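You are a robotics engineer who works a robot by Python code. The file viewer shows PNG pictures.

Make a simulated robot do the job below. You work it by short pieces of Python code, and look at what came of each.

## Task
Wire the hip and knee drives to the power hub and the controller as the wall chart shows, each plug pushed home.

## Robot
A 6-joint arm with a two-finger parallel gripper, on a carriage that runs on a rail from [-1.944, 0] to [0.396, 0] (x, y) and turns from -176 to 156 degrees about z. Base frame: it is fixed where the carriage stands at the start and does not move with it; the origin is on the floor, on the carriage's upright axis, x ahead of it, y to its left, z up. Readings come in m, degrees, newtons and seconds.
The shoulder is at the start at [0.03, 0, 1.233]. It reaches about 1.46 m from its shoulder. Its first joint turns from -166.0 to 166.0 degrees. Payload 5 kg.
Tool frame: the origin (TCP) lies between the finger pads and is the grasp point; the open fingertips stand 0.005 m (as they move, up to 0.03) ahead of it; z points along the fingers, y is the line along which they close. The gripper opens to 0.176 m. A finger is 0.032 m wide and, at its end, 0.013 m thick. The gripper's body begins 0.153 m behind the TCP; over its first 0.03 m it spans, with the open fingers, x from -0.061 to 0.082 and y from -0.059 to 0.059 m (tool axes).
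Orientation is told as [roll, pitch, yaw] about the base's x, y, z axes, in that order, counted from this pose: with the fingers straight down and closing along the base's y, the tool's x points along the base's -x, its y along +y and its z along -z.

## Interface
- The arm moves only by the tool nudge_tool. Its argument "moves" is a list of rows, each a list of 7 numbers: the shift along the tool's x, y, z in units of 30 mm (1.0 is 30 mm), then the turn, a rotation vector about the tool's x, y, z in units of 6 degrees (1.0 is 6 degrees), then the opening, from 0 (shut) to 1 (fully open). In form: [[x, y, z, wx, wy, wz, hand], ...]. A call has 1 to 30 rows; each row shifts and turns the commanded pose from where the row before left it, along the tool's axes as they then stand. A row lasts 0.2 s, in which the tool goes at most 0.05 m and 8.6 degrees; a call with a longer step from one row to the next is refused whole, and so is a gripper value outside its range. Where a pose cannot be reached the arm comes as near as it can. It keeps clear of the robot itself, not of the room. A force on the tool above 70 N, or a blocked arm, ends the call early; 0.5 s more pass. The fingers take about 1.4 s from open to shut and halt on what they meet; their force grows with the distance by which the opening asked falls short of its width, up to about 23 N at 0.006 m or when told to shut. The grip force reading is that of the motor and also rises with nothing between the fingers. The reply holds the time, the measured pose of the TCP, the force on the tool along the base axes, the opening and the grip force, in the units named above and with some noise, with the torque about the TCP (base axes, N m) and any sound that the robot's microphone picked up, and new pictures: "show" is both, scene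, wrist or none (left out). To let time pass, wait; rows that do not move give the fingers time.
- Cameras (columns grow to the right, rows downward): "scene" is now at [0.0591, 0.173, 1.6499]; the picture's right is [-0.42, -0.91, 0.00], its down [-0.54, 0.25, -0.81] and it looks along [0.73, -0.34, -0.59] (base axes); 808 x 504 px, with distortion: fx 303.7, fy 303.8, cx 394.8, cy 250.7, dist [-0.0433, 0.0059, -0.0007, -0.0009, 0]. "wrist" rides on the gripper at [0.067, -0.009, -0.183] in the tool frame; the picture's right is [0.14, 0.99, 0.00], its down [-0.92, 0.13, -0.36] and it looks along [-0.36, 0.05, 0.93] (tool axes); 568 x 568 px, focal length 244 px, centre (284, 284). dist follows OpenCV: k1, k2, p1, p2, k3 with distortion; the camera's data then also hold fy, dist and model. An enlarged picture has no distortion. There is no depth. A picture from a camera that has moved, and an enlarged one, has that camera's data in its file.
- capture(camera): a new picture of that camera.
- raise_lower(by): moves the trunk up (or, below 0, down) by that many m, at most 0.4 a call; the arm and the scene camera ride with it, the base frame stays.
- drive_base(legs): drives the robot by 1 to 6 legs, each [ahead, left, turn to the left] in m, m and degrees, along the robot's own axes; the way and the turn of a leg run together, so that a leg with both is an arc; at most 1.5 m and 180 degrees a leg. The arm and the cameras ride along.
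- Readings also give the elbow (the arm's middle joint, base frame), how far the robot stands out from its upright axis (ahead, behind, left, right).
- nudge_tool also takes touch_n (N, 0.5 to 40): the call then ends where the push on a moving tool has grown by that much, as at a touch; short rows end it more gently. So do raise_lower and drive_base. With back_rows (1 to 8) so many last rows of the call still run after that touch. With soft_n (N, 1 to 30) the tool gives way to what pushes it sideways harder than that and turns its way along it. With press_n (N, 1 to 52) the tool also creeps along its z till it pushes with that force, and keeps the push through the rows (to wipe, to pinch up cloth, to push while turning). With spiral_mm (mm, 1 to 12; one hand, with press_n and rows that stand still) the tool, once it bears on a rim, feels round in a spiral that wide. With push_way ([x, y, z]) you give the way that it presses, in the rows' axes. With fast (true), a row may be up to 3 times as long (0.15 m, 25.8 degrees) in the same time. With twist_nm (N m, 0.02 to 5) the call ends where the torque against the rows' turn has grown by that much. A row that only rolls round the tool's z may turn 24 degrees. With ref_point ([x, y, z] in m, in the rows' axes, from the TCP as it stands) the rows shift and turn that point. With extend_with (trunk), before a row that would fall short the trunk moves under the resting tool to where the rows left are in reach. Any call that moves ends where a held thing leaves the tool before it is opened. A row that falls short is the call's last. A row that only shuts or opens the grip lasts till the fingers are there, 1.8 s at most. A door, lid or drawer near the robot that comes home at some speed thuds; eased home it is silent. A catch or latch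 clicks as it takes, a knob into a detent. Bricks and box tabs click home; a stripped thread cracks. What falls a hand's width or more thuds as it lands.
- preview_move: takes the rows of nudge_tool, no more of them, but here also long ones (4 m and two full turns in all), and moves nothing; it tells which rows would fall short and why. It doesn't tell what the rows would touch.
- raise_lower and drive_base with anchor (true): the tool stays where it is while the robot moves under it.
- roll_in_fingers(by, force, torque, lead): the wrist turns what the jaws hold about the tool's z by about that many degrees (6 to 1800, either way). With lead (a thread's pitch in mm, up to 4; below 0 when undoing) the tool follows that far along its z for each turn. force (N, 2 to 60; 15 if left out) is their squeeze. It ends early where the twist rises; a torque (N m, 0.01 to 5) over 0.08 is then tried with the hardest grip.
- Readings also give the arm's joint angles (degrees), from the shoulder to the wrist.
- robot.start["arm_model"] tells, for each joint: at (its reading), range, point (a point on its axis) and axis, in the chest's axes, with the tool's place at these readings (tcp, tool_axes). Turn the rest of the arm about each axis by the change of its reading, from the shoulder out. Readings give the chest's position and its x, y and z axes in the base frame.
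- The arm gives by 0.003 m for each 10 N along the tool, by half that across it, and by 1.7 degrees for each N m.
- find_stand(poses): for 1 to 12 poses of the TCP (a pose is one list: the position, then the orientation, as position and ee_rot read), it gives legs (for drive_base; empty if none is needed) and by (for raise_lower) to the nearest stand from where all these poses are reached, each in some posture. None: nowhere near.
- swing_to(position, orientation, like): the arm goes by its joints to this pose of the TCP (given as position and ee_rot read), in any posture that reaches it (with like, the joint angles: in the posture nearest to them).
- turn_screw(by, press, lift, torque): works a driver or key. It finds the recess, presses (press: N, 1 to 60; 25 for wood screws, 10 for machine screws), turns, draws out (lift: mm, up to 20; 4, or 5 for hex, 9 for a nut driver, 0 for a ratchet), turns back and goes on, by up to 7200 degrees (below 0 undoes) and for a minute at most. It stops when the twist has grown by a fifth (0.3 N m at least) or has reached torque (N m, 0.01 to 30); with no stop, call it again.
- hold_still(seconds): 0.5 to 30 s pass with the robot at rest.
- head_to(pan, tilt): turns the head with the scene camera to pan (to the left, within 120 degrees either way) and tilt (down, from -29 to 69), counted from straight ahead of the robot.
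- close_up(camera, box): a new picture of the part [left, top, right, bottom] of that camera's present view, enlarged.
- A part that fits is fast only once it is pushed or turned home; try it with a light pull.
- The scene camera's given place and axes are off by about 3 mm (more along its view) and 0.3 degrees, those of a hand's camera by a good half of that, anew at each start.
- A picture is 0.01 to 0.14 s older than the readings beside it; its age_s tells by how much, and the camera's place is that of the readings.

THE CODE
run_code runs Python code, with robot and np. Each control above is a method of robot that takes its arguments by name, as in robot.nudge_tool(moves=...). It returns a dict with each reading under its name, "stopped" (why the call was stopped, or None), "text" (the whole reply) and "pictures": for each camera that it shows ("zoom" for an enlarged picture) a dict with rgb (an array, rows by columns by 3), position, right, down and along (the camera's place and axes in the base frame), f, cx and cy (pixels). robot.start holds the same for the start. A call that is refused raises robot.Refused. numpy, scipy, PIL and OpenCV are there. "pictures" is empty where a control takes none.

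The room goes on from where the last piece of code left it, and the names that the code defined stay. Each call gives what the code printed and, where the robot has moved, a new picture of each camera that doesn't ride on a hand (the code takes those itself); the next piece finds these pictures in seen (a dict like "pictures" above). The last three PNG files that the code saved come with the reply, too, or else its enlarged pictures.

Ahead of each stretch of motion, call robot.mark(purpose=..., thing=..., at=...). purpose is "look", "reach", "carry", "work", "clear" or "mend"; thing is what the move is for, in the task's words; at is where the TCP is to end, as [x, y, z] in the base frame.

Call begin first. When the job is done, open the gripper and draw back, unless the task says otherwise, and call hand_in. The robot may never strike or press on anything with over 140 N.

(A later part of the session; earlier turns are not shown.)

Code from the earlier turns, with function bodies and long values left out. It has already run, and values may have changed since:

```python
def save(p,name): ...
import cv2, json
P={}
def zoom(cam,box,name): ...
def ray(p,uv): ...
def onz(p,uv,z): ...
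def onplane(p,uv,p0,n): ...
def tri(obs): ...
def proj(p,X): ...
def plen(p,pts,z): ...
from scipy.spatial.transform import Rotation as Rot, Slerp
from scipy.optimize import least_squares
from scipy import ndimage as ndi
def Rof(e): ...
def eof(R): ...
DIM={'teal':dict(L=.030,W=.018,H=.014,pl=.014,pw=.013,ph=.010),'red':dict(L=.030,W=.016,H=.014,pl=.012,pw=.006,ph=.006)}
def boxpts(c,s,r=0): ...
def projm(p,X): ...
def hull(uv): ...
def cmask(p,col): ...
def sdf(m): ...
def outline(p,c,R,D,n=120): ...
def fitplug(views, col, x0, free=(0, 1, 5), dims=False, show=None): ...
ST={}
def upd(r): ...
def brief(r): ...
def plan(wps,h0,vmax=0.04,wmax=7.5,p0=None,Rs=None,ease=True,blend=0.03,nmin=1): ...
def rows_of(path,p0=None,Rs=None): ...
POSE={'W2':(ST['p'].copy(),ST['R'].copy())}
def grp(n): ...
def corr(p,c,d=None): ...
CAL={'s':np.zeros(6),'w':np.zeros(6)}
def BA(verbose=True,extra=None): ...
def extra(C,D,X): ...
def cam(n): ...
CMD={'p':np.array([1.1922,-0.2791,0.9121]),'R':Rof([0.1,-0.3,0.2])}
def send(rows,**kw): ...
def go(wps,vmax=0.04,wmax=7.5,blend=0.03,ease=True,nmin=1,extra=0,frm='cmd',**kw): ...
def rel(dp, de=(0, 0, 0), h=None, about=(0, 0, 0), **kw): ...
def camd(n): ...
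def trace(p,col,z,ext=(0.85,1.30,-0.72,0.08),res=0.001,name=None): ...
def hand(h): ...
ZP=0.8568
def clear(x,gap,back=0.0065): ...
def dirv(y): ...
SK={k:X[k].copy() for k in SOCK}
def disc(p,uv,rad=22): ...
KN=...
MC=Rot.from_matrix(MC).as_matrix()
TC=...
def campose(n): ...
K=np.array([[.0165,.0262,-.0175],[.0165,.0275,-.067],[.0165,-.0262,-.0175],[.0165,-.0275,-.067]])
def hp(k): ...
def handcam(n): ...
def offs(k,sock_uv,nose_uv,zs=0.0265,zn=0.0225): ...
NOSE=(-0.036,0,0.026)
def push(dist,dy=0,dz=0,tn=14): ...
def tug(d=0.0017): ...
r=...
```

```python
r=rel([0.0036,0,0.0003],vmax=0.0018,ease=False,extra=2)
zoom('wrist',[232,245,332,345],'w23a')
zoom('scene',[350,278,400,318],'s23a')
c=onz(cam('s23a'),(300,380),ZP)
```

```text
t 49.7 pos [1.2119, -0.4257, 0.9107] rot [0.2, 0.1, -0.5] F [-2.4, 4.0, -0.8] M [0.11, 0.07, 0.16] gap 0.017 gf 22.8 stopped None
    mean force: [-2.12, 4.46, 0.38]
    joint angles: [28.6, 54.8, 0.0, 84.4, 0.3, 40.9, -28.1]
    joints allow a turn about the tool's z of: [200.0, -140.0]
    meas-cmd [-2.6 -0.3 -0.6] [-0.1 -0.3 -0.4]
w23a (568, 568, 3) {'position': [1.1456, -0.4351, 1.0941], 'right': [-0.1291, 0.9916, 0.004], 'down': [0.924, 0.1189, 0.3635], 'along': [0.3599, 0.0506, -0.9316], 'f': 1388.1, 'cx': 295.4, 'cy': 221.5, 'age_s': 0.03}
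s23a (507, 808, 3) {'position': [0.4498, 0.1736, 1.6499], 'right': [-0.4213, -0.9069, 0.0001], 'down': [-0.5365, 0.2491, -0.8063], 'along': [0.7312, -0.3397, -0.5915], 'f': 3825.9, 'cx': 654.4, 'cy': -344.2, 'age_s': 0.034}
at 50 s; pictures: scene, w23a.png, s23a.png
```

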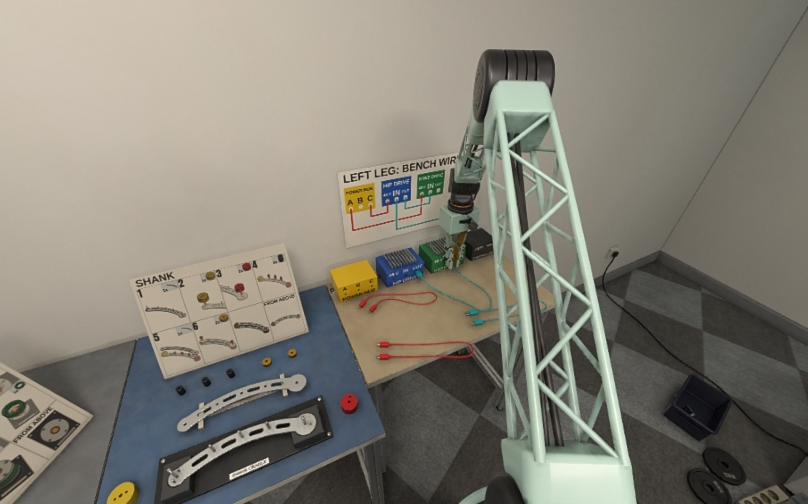

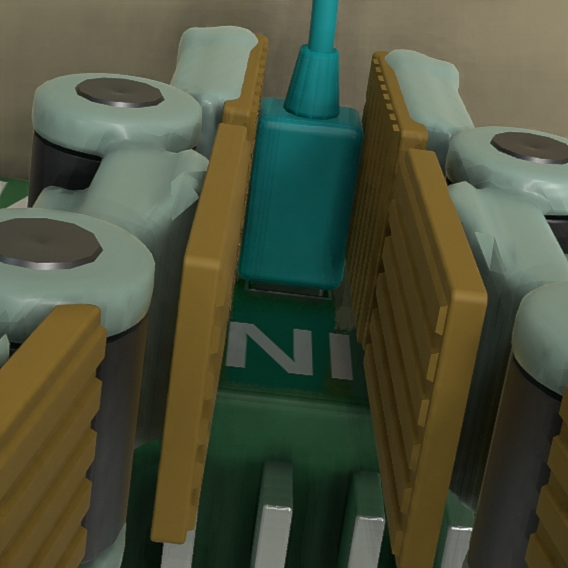

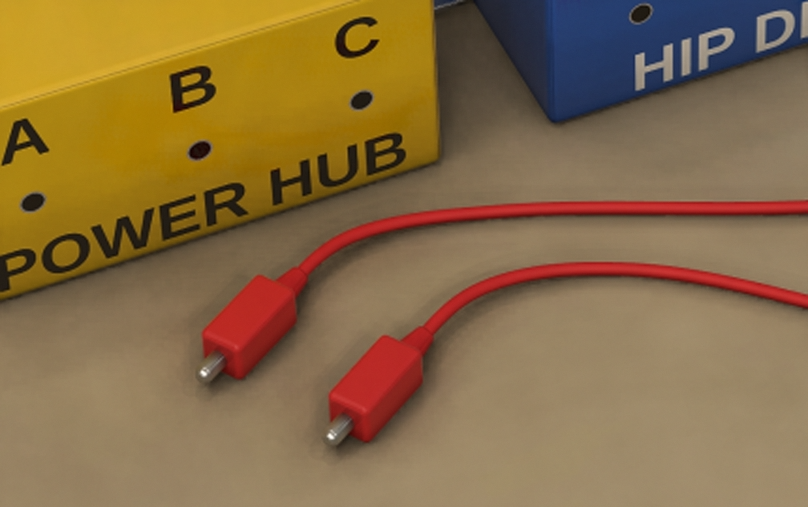

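```python
r=rel([0.008,0.0005,0],vmax=0.0012,ease=False,touch_n=18)
zoom('wrist',[232,245,332,345],'w24a')
```

```text
t 51.3 pos [1.2147, -0.4248, 0.9118] rot [0.3, 0.7, -0.6] F [-17.0, 3.6, 1.3] M [0.13, 0.36, 0.08] gap 0.017 gf 22.5 stopped None
    joint angles: [28.4, 55.2, 0.0, 83.3, -0.2, 42.3, -27.4]
    joints allow a turn about the tool's z of: [200.0, -140.0]
    meas-cmd [-7.8  0.1  0.5] [ 0.   0.3 -0.5]
w24a (568, 568, 3) {'position': [1.1495, -0.4348, 1.0946], 'right': [-0.1275, 0.9918, 0.0069], 'down': [0.9291, 0.117, 0.3509], 'along': [0.3472, 0.0511, -0.9364], 'f': 1388.1, 'cx': 295.4, 'cy': 221.5, 'age_s': 0.027}
at 51 s; pictures: scene, w24a.png
```

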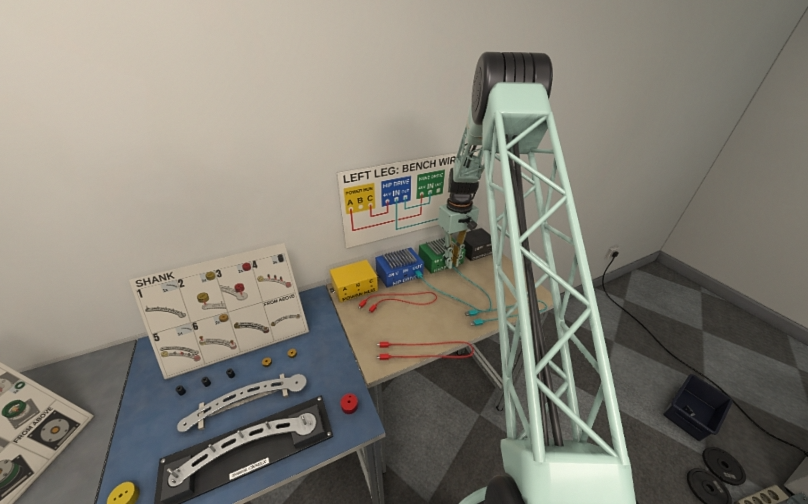

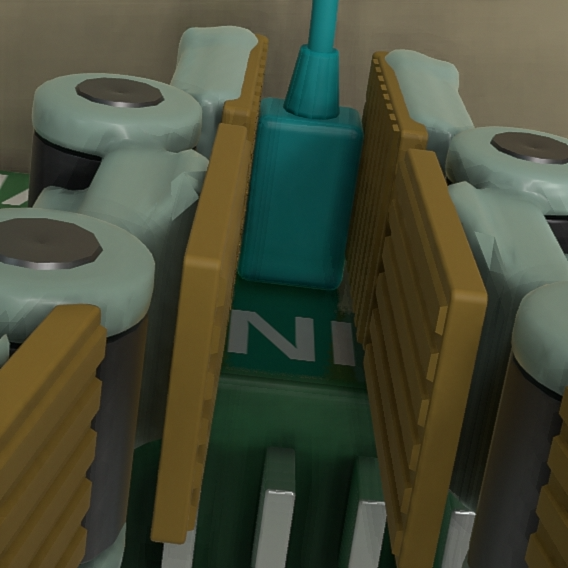

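```python
r=rel([-0.0070,0,0],vmax=0.0035,ease=False,extra=2)
zoom('wrist',[232,245,332,345],'w25a')
robot.mark(purpose='clear',thing='teal plug in knee drive IN',at=[1.2,-0.42,0.94])
r=hand(0.17)
zoom('wrist',[232,245,332,345],'w26a')
zoom('wrist',[380,250,480,350],'w26b')
ZP=0.8568
for uv in [(250,326),(376,388)]:
    c=onz(cam('s23a'),uv,ZP); x,dd,e=fitplug([cam('s23a'),cam('s1a'),cam('s0f')],'red',[*c,0,0,124],free=(0,1,2,5),dims=True); print(x,dd,e,clear(x,0.024))
```

```text
t 52.2 pos [1.2144, -0.4248, 0.9115] rot [0.1, -0.1, -0.5] F [0.4, 2.4, -2.5] M [0.09, 0.06, 0.1] gap 0.017 gf 22.8 stopped None
    mean force: [0.66, 2.19, -2.3]
    joint angles: [28.5, 54.8, 0.0, 84.3, 0.1, 41.0, -27.8]
    joints allow a turn about the tool's z of: [200.0, -140.0]
    meas-cmd [-1.1  0.1  0.2] [-0.2 -0.5 -0.4]
w25a (568, 568, 3) {'position': [1.1465, -0.434, 1.0937], 'right': [-0.128, 0.9918, 0.0011], 'down': [0.9241, 0.1189, 0.3633], 'along': [0.3602, 0.0475, -0.9317], 'f': 1388.1, 'cx': 295.4, 'cy': 221.5, 'age_s': 0.025}
t 53.4 pos [1.2134, -0.4279, 0.9111] rot [0.1, -0.1, -0.5] F [0.7, 0.7, 0.1] M [0.01, 0.04, 0.0] gap 0.03 gf 0.1 stopped None
    mean force: [0.25, 0.5, -0.12]
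    joint angles: [28.6, 54.9, 0.0, 84.2, 0.2, 41.0, -28.1]
    joints allow a turn about the tool's z of: [200.0, -140.0]
    meas-cmd [-2.1 -3.  -0.2] [-0.2 -0.5 -0.4]
w26a (568, 568, 3) {'position': [1.1464, -0.4344, 1.0942], 'right': [-0.13, 0.9915, 0.0021], 'down': [0.924, 0.1203, 0.3629], 'along': [0.3595, 0.0492, -0.9318], 'f': 1388.1, 'cx': 295.4, 'cy': 221.5, 'age_s': 0.042}
w26b (568, 568, 3) {'position': [1.1464, -0.4344, 1.0942], 'right': [-0.13, 0.9915, 0.0021], 'down': [0.924, 0.1203, 0.3629], 'along': [0.3595, 0.0492, -0.9318], 'f': 1388.1, 'cx': -545.3, 'cy': 193.1, 'age_s': 0.042}
[  1.1909  -0.0368   0.8583   0.       0.     123.2075] {'L': np.float64(0.0274), 'W': np.float64(0.0136), 'H': np.float64(0.0137)} 0.047 (array([ 1.1944, -0.0422]), np.float64(-0.0012328454812458034))
[  1.1541  -0.0607   0.8581   0.       0.     123.1704] {'L': np.float64(0.0273), 'W': np.float64(0.0135), 'H': np.float64(0.0136)} 0.05 (array([ 1.1577, -0.0662]), np.float64(0.03550516684694793))
at 53 s; pictures: scene, w25a.png, w26a.png, w26b.png
```

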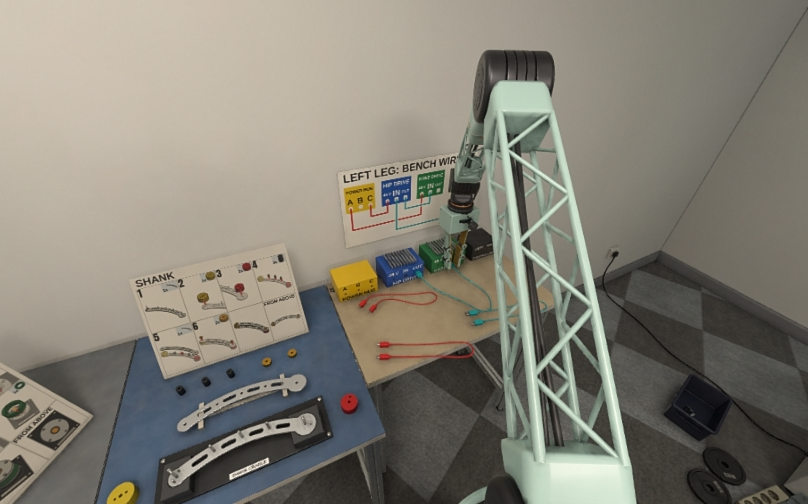

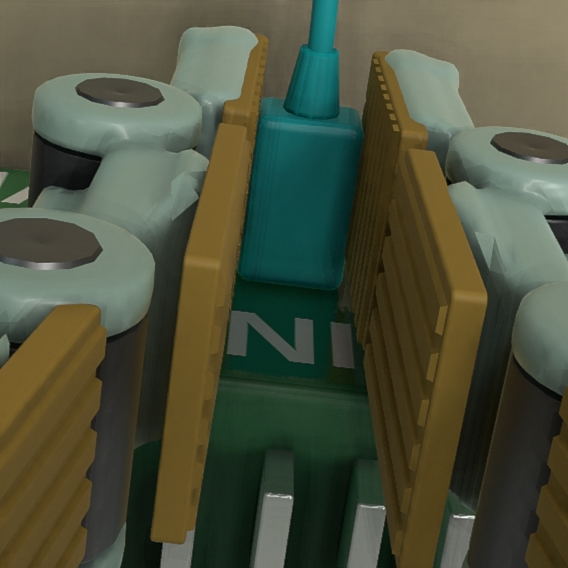

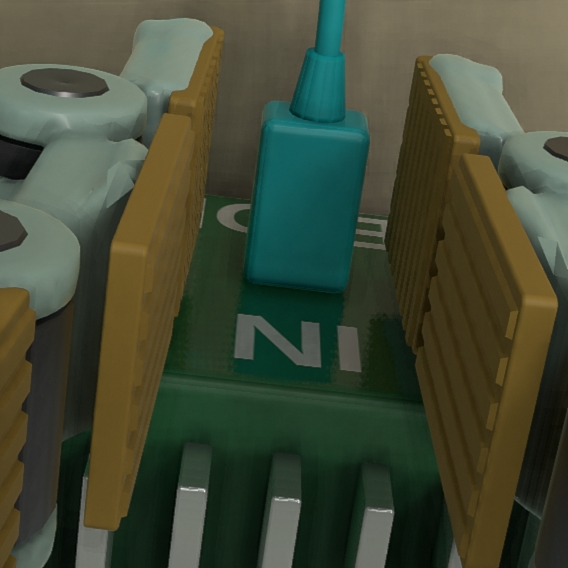

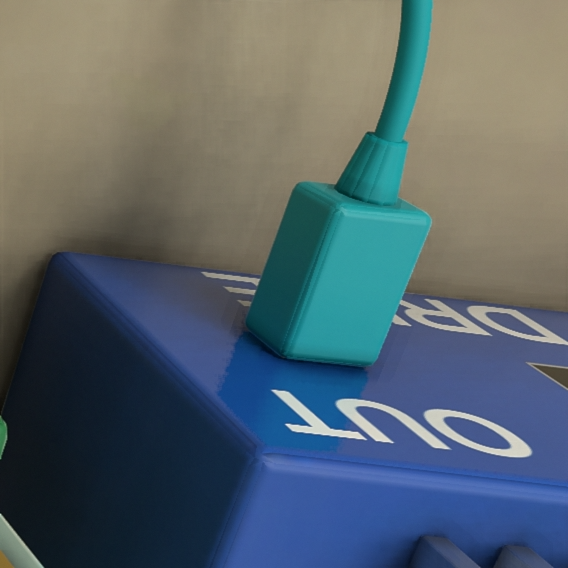

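```python
DIM['red'].update(L=.0275,W=.0137,H=.0137)
xr=np.array([1.1909,-0.0368,0.8572,0,0,123.2])
Rg=Rof([-7,0,123.2]); G=xr[:3]-Rg@np.array([-0.0068,0,0.0255]); print(G)
def knuckle_x(p,R,gap):
    c=[p+R@np.array([sx*0.0168,sy*(gap/2+0.0177),z]) for sx in(-1,1) for sy in(-1,1) for z in (-0.0185,)]
    a=R[:,0]; return max(q[0] for q in c)+0.0112*np.sqrt(1-a[0]**2)
print('clearance',1.2368-knuckle_x(G,Rg,0.024))
robot.mark(purpose='reach',thing='red power lead, first plug',at=G.tolist())
r=go([([1.207,-0.425,0.937],[0,0,0],0.17),([1.175,-0.37,0.965],[0,0,15],0.16),([1.165,-0.12,0.965],[-5,0,105],0.137),(G+[-0.004,-0.002,0.035],Rg,0.137)],vmax=0.035,wmax=8,blend=0.015)
POSE['w27']=(ST['p'].copy(),ST['R'].copy())
zoom('wrist',[214,200,354,340],'w27a')
zoom('scene',[335,262,405,322],'s27a')
x,dd,e=fitplug([cam('w27a')],'red',xr,free=(0,1,5),show='f1'); print(x,e,hp(27)[0],campose('w27a')[0])
```

```text
[ 1.192  -0.0442  0.8825]
clearance 0.0034260301684556627
t 57.7 pos [1.1878, -0.0475, 0.9174] rot [-6.9, 0.4, 122.5] F [0.9, 0.5, 0.5] M [0.07, 0.07, 0.02] gap 0.0242 gf 0.1 stopped None
    joint angles: [5.4, 45.7, 0.0, 109.5, 11.5, 19.4, -138.4]
    joints allow a turn about the tool's z of: [310.0, -30.0]
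    meas-cmd [-0.2 -1.3 -0.1] [ 0.1  0.4 -0.7]
w27a (568, 568, 3) {'position': [1.214, -0.108, 1.0994], 'right': [-0.7551, -0.6451, -0.1171], 'down': [-0.6412, 0.6895, 0.3367], 'along': [-0.1365, 0.3293, -0.9343], 'f': 991.5, 'cx': 284.0, 'cy': 340.8, 'age_s': 0.029}
s27a (507, 808, 3) {'position': [0.4501, 0.173, 1.65], 'right': [-0.4212, -0.907, -0.0002], 'down': [-0.5367, 0.2494, -0.8061], 'along': [0.7311, -0.3394, -0.5918], 'f': 2552.5, 'cx': 613.2, 'cy': -94.9, 'age_s': 0.034}
[  1.1924  -0.0354   0.8572   0.       0.     122.8609] 0.13 [ 1.189  -0.0472  0.917 ] [ 1.1902 -0.0469  0.9167]
at 58 s; pictures: scene, w27a.png, s27a.png, f1.png
```

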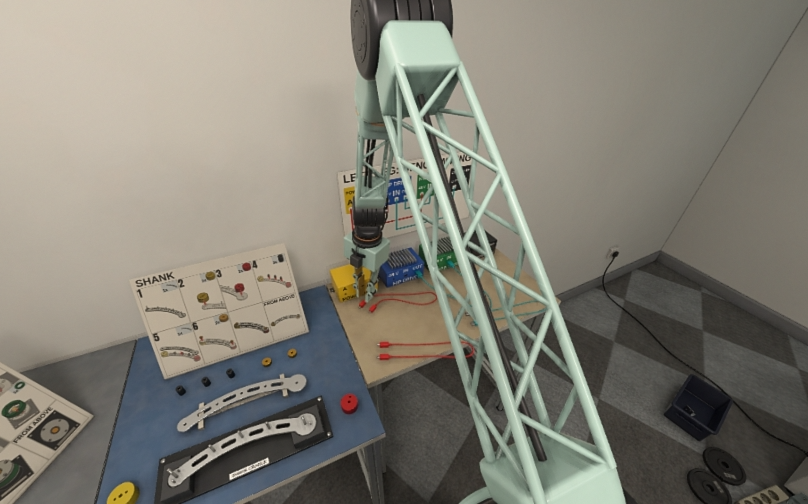

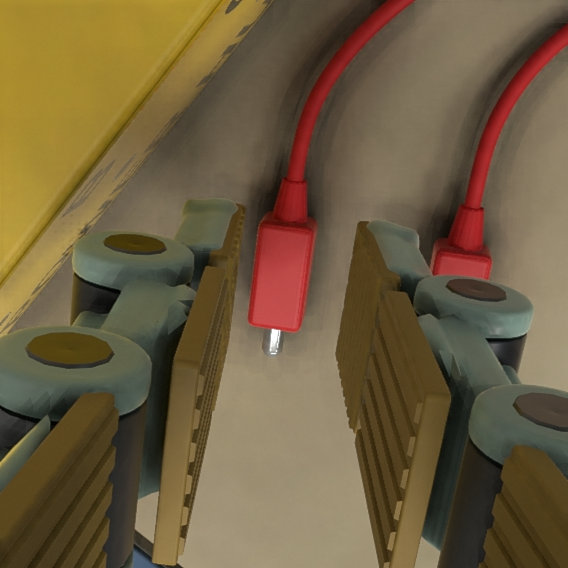

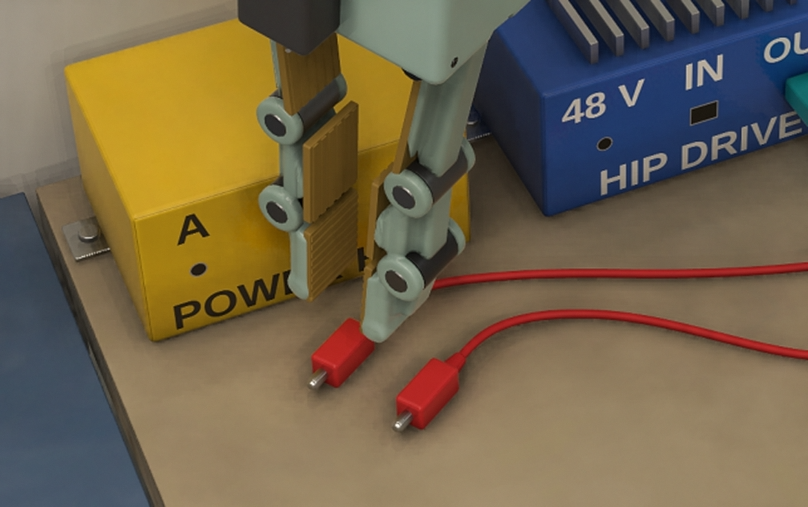

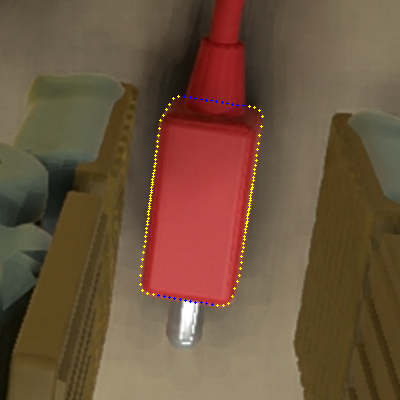

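```python
def intool(n,col,x0,free=(0,1,5),show='f1'):
    x,dd,e=fitplug([cam(n)],col,x0,free=free,show=show); p,R=campose(n); t=R.T@(x[:3]-p)
    print('plug',x,'fit',e,'in tool',t,'yaw diff',round(x[5]-eof(R)[2],1)); return x,t
r=rel([0.0023,0.0034,-0.0345],(0,0,0.4),vmax=0.005,touch_n=4)
POSE['w28']=(ST['p'].copy(),ST['R'].copy())
zoom('wrist',[224,214,344,334],'w28a')
x,t=intool('w28a','red',x)
if r['stopped'] is None and abs(t[1])<0.0035 and -0.0105<t[0]<-0.005:
    r=hand(0.0); POSE['w29']=(ST['p'].copy(),ST['R'].copy()); zoom('wrist',[232,245,332,345],'w29a'); zoom('scene',[342,277,392,317],'s29a'); print(hp(29))
```

```text
t 59.9 pos [1.1921, -0.0455, 0.8813] rot [-7.3, 0.7, 123.0] F [-0.1, 0.3, -1.0] M [-0.03, 0.0, -0.01] gap 0.0242 gf 0.0 stopped None
    joint angles: [5.2, 48.4, 0.0, 109.4, 13.9, 16.5, -141.1]
    joints allow a turn about the tool's z of: [310.0, -30.0]
    meas-cmd [ 1.8 -2.7 -1.7] [-0.3  0.7 -0.6]
w28a (568, 568, 3) {'position': [1.2147, -0.1066, 1.0652], 'right': [-0.7489, -0.6509, -0.1247], 'down': [-0.6498, 0.6841, 0.3315], 'along': [-0.1304, 0.3293, -0.9352], 'f': 1156.7, 'cx': 284.0, 'cy': 331.3, 'age_s': 0.041}
plug [  1.1913  -0.0378   0.8572   0.       0.     123.3674] fit 0.133 in tool [-0.0072 -0.0002  0.0253] yaw diff 0.4
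t 60.7 pos [1.1922, -0.0456, 0.8809] rot [-7.3, 0.7, 123.0] F [0.1, 0.7, 0.0] M [-0.01, -0.01, 0.0] gap 0.0146 gf 22.5 stopped None
    mean force: [-0.2, -0.15, 0.0]
    joint angles: [5.2, 48.4, 0.0, 109.4, 13.9, 16.5, -141.2]
    joints allow a turn about the tool's z of: [310.0, -30.0]
    meas-cmd [ 1.9 -2.8 -2.1] [-0.3  0.7 -0.6]
w29a (568, 568, 3) {'position': [1.2149, -0.1066, 1.0648], 'right': [-0.7489, -0.6509, -0.1245], 'down': [-0.6497, 0.684, 0.3318], 'along': [-0.1308, 0.3294, -0.9351], 'f': 1388.1, 'cx': 295.4, 'cy': 221.5, 'age_s': 0.04}
s29a (507, 808, 3) {'position': [0.4499, 0.1734, 1.6499], 'right': [-0.4212, -0.907, 0.0], 'down': [-0.5366, 0.2492, -0.8062], 'along': [0.7312, -0.3396, -0.5916], 'f': 3825.9, 'cx': 754.8, 'cy': -331.8, 'age_s': 0.044}
(array([ 1.1922, -0.0455,  0.8814]), array([[ 0.544 , -0.8314,  0.1135],
       [-0.839 , -0.541 ,  0.0589],
       [ 0.0125, -0.1273, -0.9918]]))
at 61 s; pictures: scene, f1.png, w29a.png, s29a.png
```

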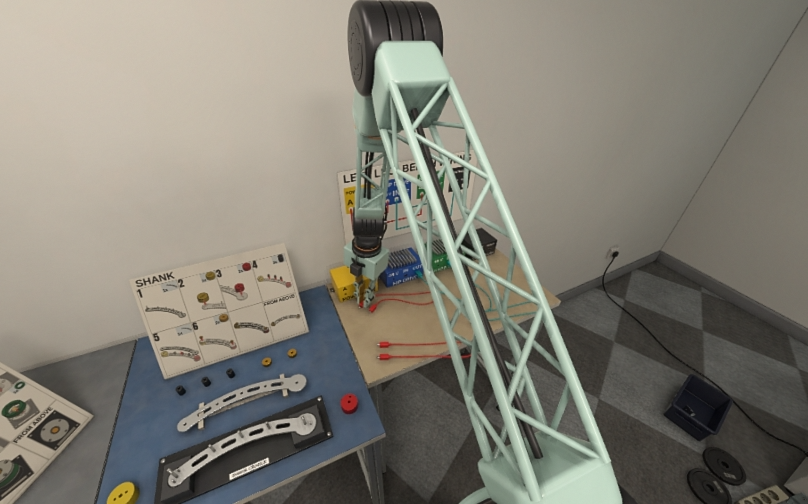

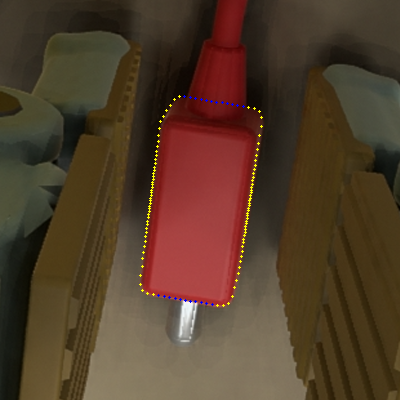

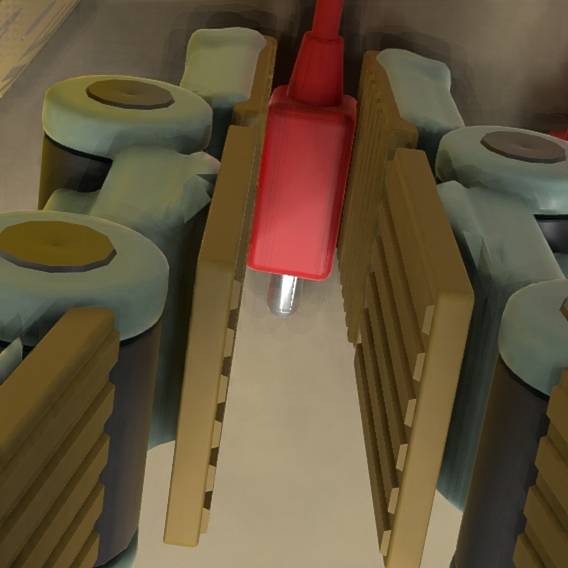

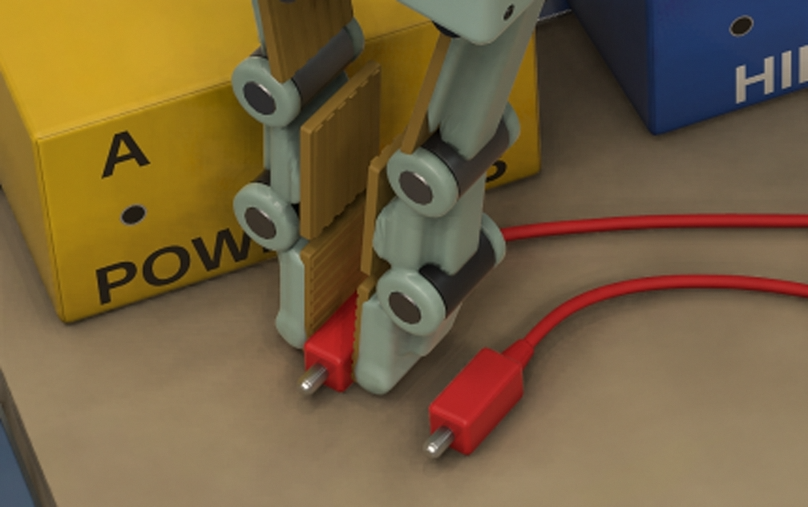

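```python
p,R=hp(29)
def hcam(n,k):
    p,R=hp(k); q=dict(P[n]); q['position']=p+R@TC; q['right'],q['down'],q['along']=(R@MC).T; return corr(q,CAL['w'])
Xp,e=tri([(hcam('w29a',29),(282.5,309)),(cam('s29a'),(308,388))]); tipT=R.T@(Xp-p); print(Xp,e,tipT)
print('before',onz(cam('s27a'),(314.5,385),0.8572), onz(cam('s29a'),(308,388),0.8572))
print('tip at z .0245',onz(handcam('w29a'),(282.5,312),0.0245),onz(handcam('w29a'),(325,37),0.0245))
ZI=0.8814+0.0287-0.0006
robot.mark(purpose='carry',thing='red power lead, plug for hip drive 48 V',at=[1.200,-0.1802,ZI])
r=go([([1.186,-0.049,0.905],[-4,0.5,114],None),([1.170,-0.085,0.930],[0,0.5,55],None),([1.180,-0.170,0.918],[0,0.5,6],None),([1.190,-0.1805,ZI],[0,0.5,0],None),([1.200,-0.1805,ZI],[0,0.5,0],None)],vmax=0.015,wmax=7,blend=0.008)
POSE['w30']=(ST['p'].copy(),ST['R'].copy())
zoom('wrist',[232,245,332,345],'w30a')
zoom('scene',[372,262,422,302],'s30a'); print(hp(30)[0])
```

```text
[ 1.1787 -0.0198  0.8577] [0.0, 0.0] [-0.0292  0.0004  0.0235]
before [ 1.1795 -0.02    0.8572] [ 1.1791 -0.02    0.8572]
tip at z .0245 [-0.0302  0.0005  0.0245] [0.0162 0.0007 0.0245]
t 65.3 pos [1.1999, -0.1818, 0.9096] rot [-0.5, -0.1, -0.5] F [0.9, -0.1, 0.5] M [-0.05, 0.0, -0.01] gap 0.0143 gf 21.8 stopped None
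    joint angles: [13.1, 49.0, 0.0, 100.5, -1.2, 30.2, -11.4]
    joints allow a turn about the tool's z of: [180.0, -160.0]
    meas-cmd [-0.1 -1.3  0.1] [-0.5 -0.6 -0.5]
w30a (568, 568, 3) {'position': [1.1319, -0.1884, 1.0934], 'right': [-0.1299, 0.9915, -0.0117], 'down': [0.923, 0.1252, 0.3639], 'along': [0.3622, 0.0365, -0.9313], 'f': 1388.1, 'cx': 295.4, 'cy': 221.5, 'age_s': 0.029}
s30a (507, 808, 3) {'position': [0.4499, 0.1733, 1.65], 'right': [-0.4211, -0.907, 0.0], 'down': [-0.5366, 0.2492, -0.8062], 'along': [0.7313, -0.3395, -0.5916], 'f': 3834.5, 'cx': 376.2, 'cy': -142.6, 'age_s': 0.033}
[ 1.1992 -0.1819  0.9104]
at 65 s; pictures: scene, w30a.png, s30a.png
```

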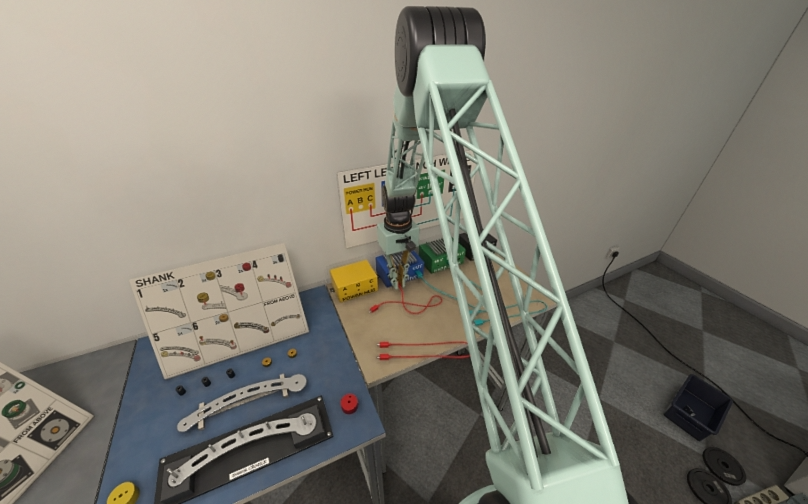

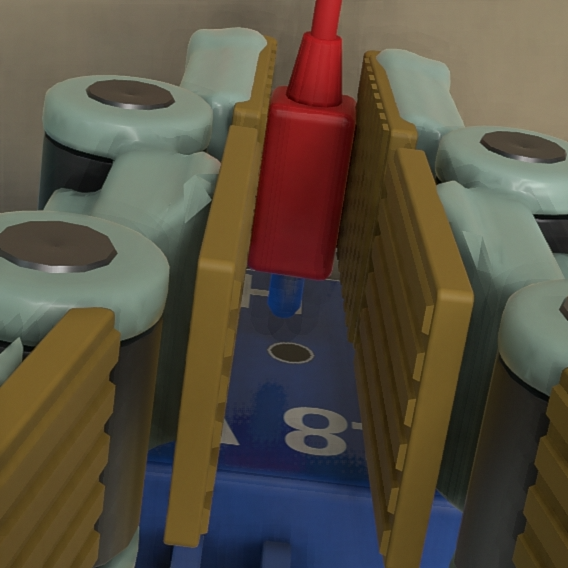

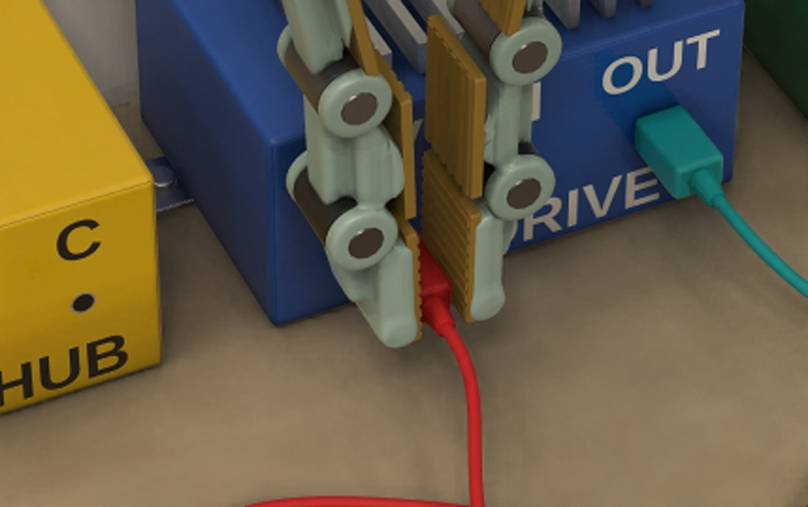

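```python
def relpose(k,sock,sock_uv,kn,gap,verbose=True):
    p,R=hp(k); c=cam('s%sa'%k); u=np.array([disc(P['s%sa'%k],q) if q is not None else [np.nan]*2 for q in kn]); ok=~np.isnan(u[:,0])
    Kk=K.copy(); Kk[:,1]+=np.sign(Kk[:,1])*(gap-0.0173)/2; hc=handcam('w%sa'%k); S=SK[sock]
    def res(d):
        h=p+d*1e-3
        return np.r_[(projm(hc,R.T@(S-h))-sock_uv)/1.5,(projm(c,h+Kk@R.T)-u)[ok].mean(0)/1.0,d/3]
    s=least_squares(res,np.zeros(3)); h=p+s.x*1e-3; t=R.T@(S-h)
    if verbose: print(k,'hand',h,'d',s.x.round(1),'socket in tool',t,'res',s.fun[:4].round(1),'rot',eof(R).round(2))
    return h,R,t
relpose(5,'hOUT',(264.7,384.5),KN['5'],0.0173);relpose(6,'hOUT',(281.3,337),KN['6'],0.0173);relpose(20,'kIN',(262.5,370),KN['20'],0.017)
h,R,t=relpose(30,'h48',(290.7,353),[(365,243),(359,106),(523,188),(531,57)],0.0143)
# the same solution for the plug on the table at the grasp (knuckles seen from the front)
p,R9=hp(29); Kk=K.copy(); Kk[:,0]*=-1; Kk[:,1]+=np.sign(Kk[:,1])*(0.0146-0.0173)/2
u=np.array([disc(P['s29a'],q) for q in[(404,309),(415,188),(260,223),(260,96)]]); print((u-projm(cam('s29a'),p+Kk@R9.T)).round(1))
tip=onz(handcam('w30a'),(284,315),0.024); print(tip,'socket-tip',R@(t-tip)*1e3)
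print('boot',tri([(hcam('w30a',30),(323,36)),(cam('s30a'),(447,332))])[0]-hp(30)[0], tri([(hcam('w6a',6),(322,31)),(cam('s6a'),(381,314))])[0]-hp(6)[0])
```

```text
5 hand [ 1.1921 -0.2795  0.9115] d [ 0.7  0.1 -1.1] socket in tool [-0.0445 -0.0007  0.0259] res [-0.2 -0.3  0.4  0.2] rot [ 0.37 -0.3   0.29]
6 hand [ 1.2021 -0.2804  0.9111] d [ 1.2  0.3 -0.9] socket in tool [-0.0349  0.0009  0.0249] res [-0.   0.   0.1 -0.1] rot [ 0.19  0.71 -0.64]
20 hand [ 1.1948 -0.4237  0.9109] d [ 0.1  0.  -1. ] socket in tool [-0.0414 -0.0014  0.025 ] res [-0.1 -0.2  0.2  0.1] rot [ 0.1  -0.1   0.57]
30 hand [ 1.1996 -0.1821  0.9096] d [ 0.5 -0.2 -0.8] socket in tool [-0.037   0.0026  0.0238] res [-0.5 -0.6  0.8  0.4] rot [-0.58 -0.13 -0.48]
[[-7.   2.6]
 [-7.3  1.6]
 [-6.1  2.2]
 [-6.   1.5]]
[-0.0305  0.0007  0.024 ] socket-tip [6.4914 1.8274 0.1558]
boot [-0.0159  0.     -0.0271] [-0.0163  0.0012 -0.0263]
at 65 s; pictures: none, as the robot has not moved
```

```python
NOSE=(-0.0305,0,0.024)
r=rel([0.004,0.0018,0.0],(0.3,0.4,0.2),about=NOSE,vmax=0.002)
POSE['w31']=(ST['p'].copy(),ST['R'].copy())
zoom('wrist',[232,245,332,345],'w31a')
zoom('scene',[372,262,422,302],'s31a'); print(hp(31)[0])
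```

```text
t 66.6 pos [1.203, -0.1808, 0.9103] rot [-0.3, 0.2, -0.4] F [0.4, 0.9, 0.3] M [-0.01, 0.01, 0.01] gap 0.0143 gf 22.5 stopped None
    joint angles: [13.0, 49.3, 0.0, 99.6, -0.9, 31.3, -11.6]
    joints allow a turn about the tool's z of: [180.0, -160.0]
    meas-cmd [-1.2 -1.9  0.6] [-0.6 -0.7 -0.6]
w31a (568, 568, 3) {'position': [1.1383, -0.1874, 1.0929], 'right': [-0.1307, 0.9914, -0.0066], 'down': [0.926, 0.1244, 0.3564], 'along': [0.3542, 0.0405, -0.9343], 'f': 1388.1, 'cx': 295.4, 'cy': 221.5, 'age_s': 0.043}
s31a (507, 808, 3) {'position': [0.4498, 0.1735, 1.6499], 'right': [-0.4212, -0.907, 0.0], 'down': [-0.5365, 0.2491, -0.8063], 'along': [0.7313, -0.3396, -0.5915], 'f': 3834.5, 'cx': 376.2, 'cy': -142.6, 'age_s': 0.047}
[ 1.2031 -0.1805  0.9102]
at 67 s; pictures: scene, w31a.png, s31a.png
```

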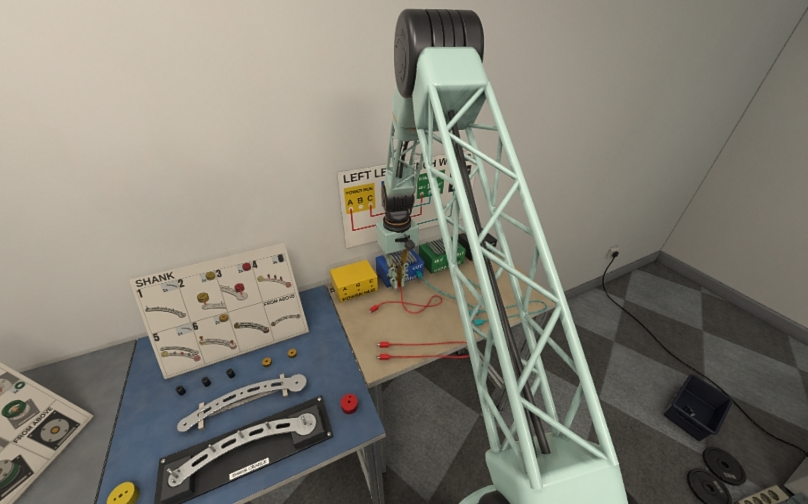

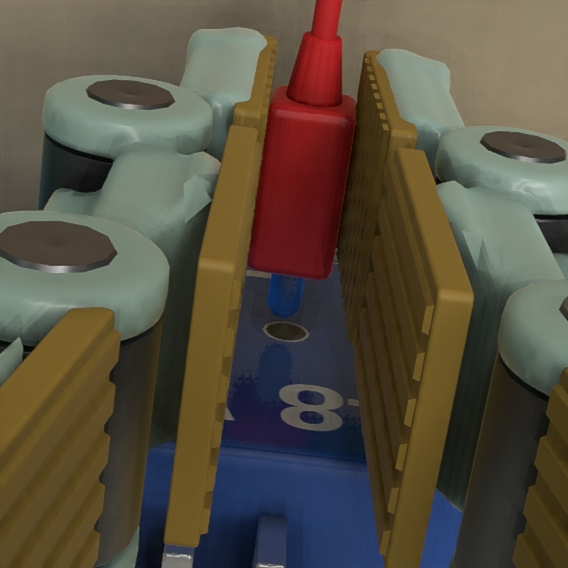

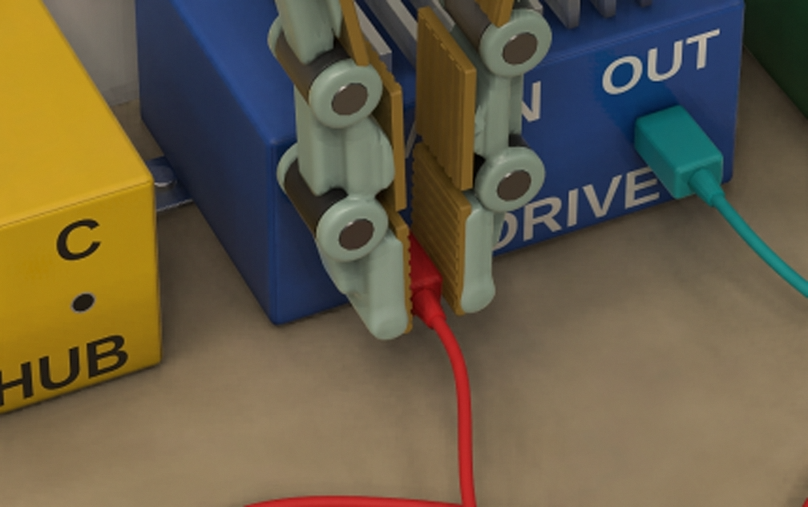

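```python
h,R,t=relpose(31,'h48',(285.5,331),[(356,234),(349,98),(514,185),(520,48)],0.0143); o=R@(t-tip); print(o*1e3)
def push(dist,dy=0,dz=0,tn=17,first=0.002):
    p=CMD['p']
    return go([(p+[first,dy,dz],None,None),(p+[dist,dy,dz],None,None)],vmax=0.0018,blend=0.0001,ease=False,touch_n=tn)
robot.mark(purpose='work',thing='red plug into hip drive 48 V',at=[1.216,-0.180,0.910])
r=push(0.024,0.0007,0.0)
POSE['w32']=(ST['p'].copy(),ST['R'].copy())
zoom('wrist',[232,245,332,345],'w32a')
```

```text
31 hand [ 1.2037 -0.1808  0.9097] d [ 0.6 -0.4 -0.5] socket in tool [-0.0331  0.0012  0.0238] res [-0.5 -0.5  0.7  0.3] rot [-0.37  0.27 -0.41]
[2.5977 0.4738 0.2183]
t 69.6 pos [1.2158, -0.1792, 0.9101] rot [-0.3, 0.9, -0.5] F [-2.8, -2.9, 4.0] M [0.06, 0.15, -0.02] gap 0.014 gf 22.5 stopped stopped in row 13: the force on the tool changed by as much as was asked; the commanded pose now lies on the row's line, as far along as the tool got
    joint angles: [12.8, 50.2, 0.0, 97.1, -0.7, 33.7, -11.5]
    joints allow a turn about the tool's z of: [180.0, -160.0]
    heard: snap
    stopped in row 13: the force on the tool changed by as much as was asked; the commanded pose now lies on the row's line, as far along as the tool got
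    meas-cmd [0. 0. 0.] [0. 0. 0.]
w32a (568, 568, 3) {'position': [1.1529, -0.187, 1.0936], 'right': [-0.1274, 0.9919, 0.0013], 'down': [0.931, 0.1192, 0.3451], 'along': [0.3422, 0.0451, -0.9385], 'f': 1388.1, 'cx': 295.4, 'cy': 221.5, 'age_s': 0.03}
at 70 s; pictures: scene, w32a.png
```

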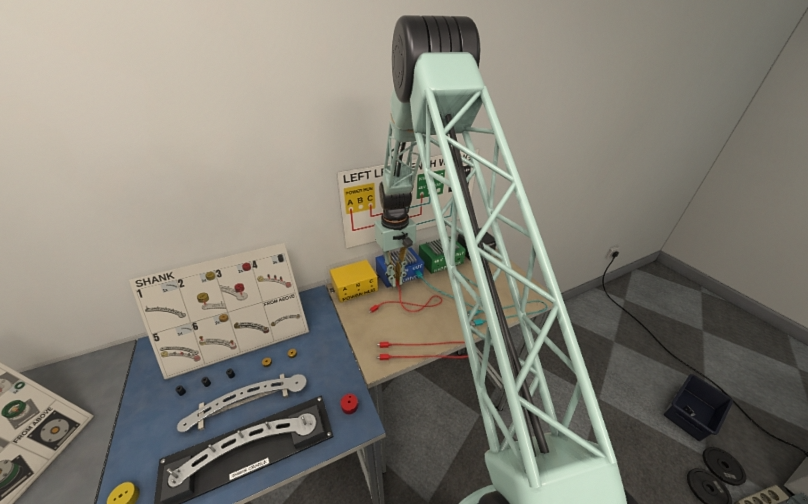

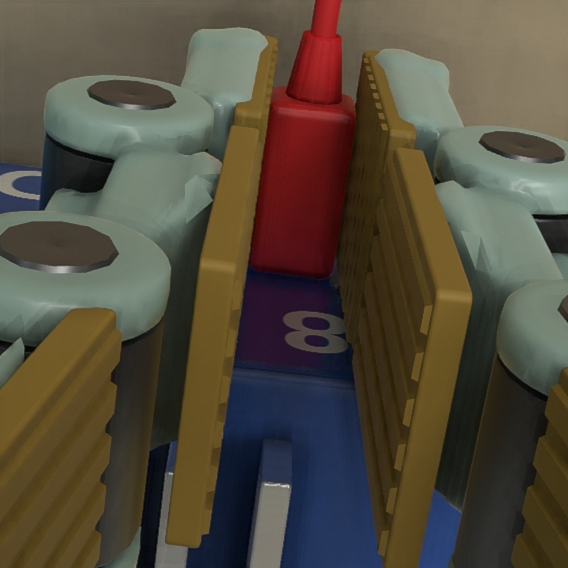

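```python
r=tug(0.0017)
POSE['w33']=(ST['p'].copy(),ST['R'].copy())
zoom('wrist',[232,245,332,345],'w33a')
r2=robot.capture(camera='wrist'); P['W33']=r2['pictures']['wrist']; save(P['W33'],'W33.png')
zoom('scene',[355,280,455,345],'s33a')
```

```text
t 70.7 pos [1.2153, -0.1792, 0.9097] rot [0.0, 0.2, -0.6] F [2.3, -1.5, 1.0] M [-0.01, -0.08, -0.03] gap 0.014 gf 22.6 stopped None
    mean force: [2.18, -1.53, 0.47]
    joint angles: [13.0, 50.0, 0.0, 97.8, 0.0, 32.4, -12.1]
    joints allow a turn about the tool's z of: [180.0, -160.0]
    meas-cmd [ 1.2  0.  -0.4] [ 0.3 -0.7 -0.1]
    moved back mm 0.5
w33a (568, 568, 3) {'position': [1.1497, -0.1883, 1.0922], 'right': [-0.1292, 0.9916, 0.0004], 'down': [0.9258, 0.1204, 0.3585], 'along': [0.3555, 0.0467, -0.9335], 'f': 1388.1, 'cx': 295.4, 'cy': 221.5, 'age_s': 0.051}
s33a (507, 808, 3) {'position': [0.45, 0.1733, 1.6499], 'right': [-0.4211, -0.907, -0.0001], 'down': [-0.5366, 0.2492, -0.8062], 'along': [0.7313, -0.3395, -0.5916], 'f': 2343.5, 'cx': 324.1, 'cy': -226.1, 'age_s': 0.022}
at 71 s; pictures: scene, w33a.png, W33.png, s33a.png
```

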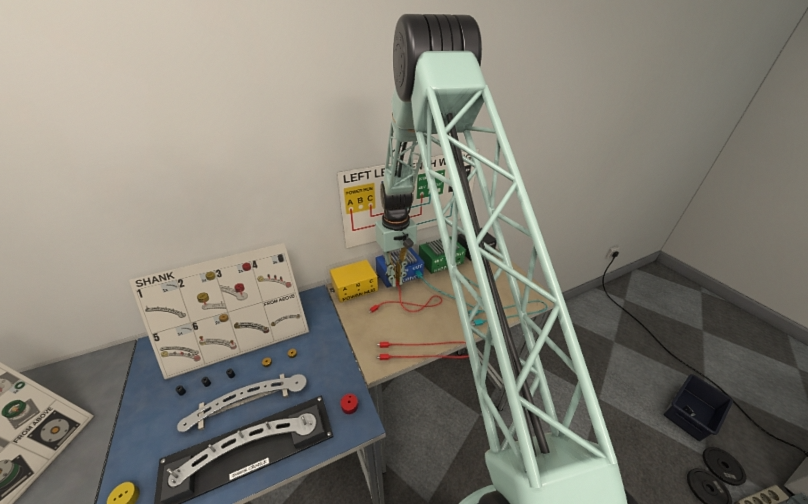

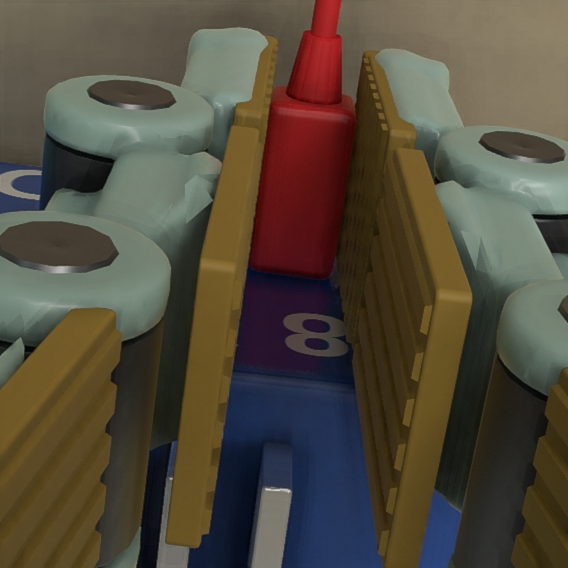

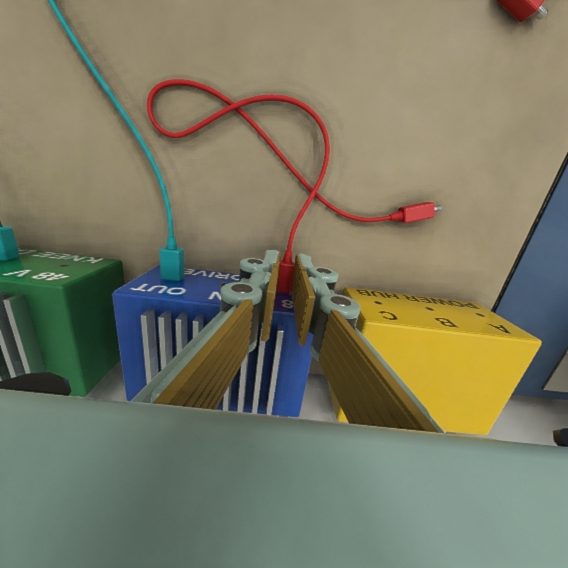

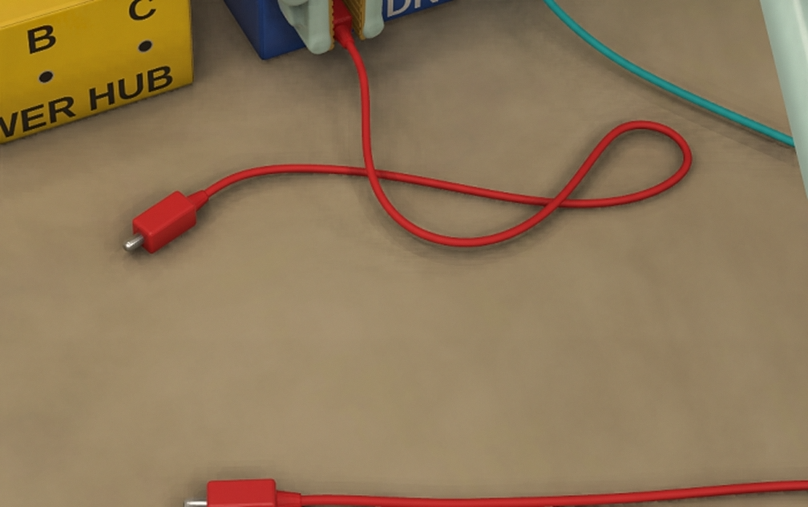

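```python
zoom('wrist',[365,162,465,262],'w33b')
c=onz(cam('s33a'),(165,220),0.8575); x,dd,e=fitplug([cam('s33a'),cam('w33b')],'red',[*c,0,0,110],free=(0,1,2,3,5),show='f2'); print(x,e)
xr=x.copy(); xr[2]=0.8572; xr[3]=0
def release(h=0.155,back=0.0008):
    rows=rows_of([(CMD['p']+[back,0,0],CMD['R'],0.0)],CMD['p'],CMD['R'])+[[0,0,0,0,0,0,h]]
    return send(rows)
robot.mark(purpose='clear',thing='red plug in hip drive 48 V',at=[1.205,-0.179,0.938])
r=release()
zoom('wrist',[232,245,332,345],'w34a')
Rg=Rof([0,0,xr[5]]); G=np.r_[xr[:2]-0.0068*dirv(xr[5]),0.8812]
robot.mark(purpose='reach',thing='red power lead, second plug',at=G.tolist())
r=go([([1.208,-0.179,0.936],[0,0,0],0.155),([1.175,-0.15,0.95],[0,0,25],0.16),(G+[0,-0.008,0.055],[0,0,xr[5]-8],0.16),(G+[0,0,0.022],Rg,0.16)],vmax=0.025,wmax=8,blend=0.012)
POSE['w35']=(ST['p'].copy(),ST['R'].copy())
zoom('wrist',[214,200,354,340],'w35a')
x,t=intool('w35a','red',xr)
```

```text
w33b (568, 568, 3) {'position': [1.1497, -0.1883, 1.0922], 'right': [-0.1292, 0.9916, 0.0004], 'down': [0.9258, 0.1204, 0.3585], 'along': [0.3555, 0.0467, -0.9335], 'f': 1388.1, 'cx': -460.1, 'cy': 693.0, 'age_s': 0.051}
[  1.1534  -0.0658   0.857   -1.8724   0.     108.1592] 0.052
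t 71.6 pos [1.216, -0.178, 0.9094] rot [0.0, 0.1, -0.6] F [0.3, 0.3, -0.5] M [-0.03, -0.01, -0.03] gap 0.0274 gf 0.1 stopped None
    joint angles: [12.9, 50.0, 0.0, 97.8, 0.0, 32.3, -12.1]
    joints allow a turn about the tool's z of: [180.0, -160.0]
    meas-cmd [ 1.1  1.2 -0.7] [ 0.3 -0.8 -0.1]
w34a (568, 568, 3) {'position': [1.1494, -0.1879, 1.0915], 'right': [-0.129, 0.9917, 0.0013], 'down': [0.9252, 0.1198, 0.3601], 'along': [0.3569, 0.0477, -0.9329], 'f': 1388.1, 'cx': 295.4, 'cy': 221.5, 'age_s': 0.049}
t 75.5 pos [1.1562, -0.0723, 0.902] rot [-0.5, -0.2, 108.4] F [-0.2, -0.3, 0.2] M [0.03, -0.01, -0.03] gap 0.0278 gf 0.0 stopped None
    joint angles: [6.0, 46.6, 0.0, 109.3, 0.9, 23.8, -114.9]
    joints allow a turn about the tool's z of: [280.0, -50.0]
    meas-cmd [ 0.7 -0.  -1.2] [-0.5  -0.2   0.24]
w35a (568, 568, 3) {'position': [1.1851, -0.1326, 1.0845], 'right': [-0.8971, -0.4416, -0.0089], 'down': [-0.4144, 0.8345, 0.3634], 'along': [-0.1531, 0.3297, -0.9316], 'f': 991.5, 'cx': 284.0, 'cy': 340.8, 'age_s': 0.024}
plug [  1.153   -0.0648   0.8572   0.       0.     108.9058] fit 0.133 in tool [-0.0081  0.0021  0.045 ] yaw diff 0.6
at 75 s; pictures: scene, w34a.png, w35a.png, f1.png
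```

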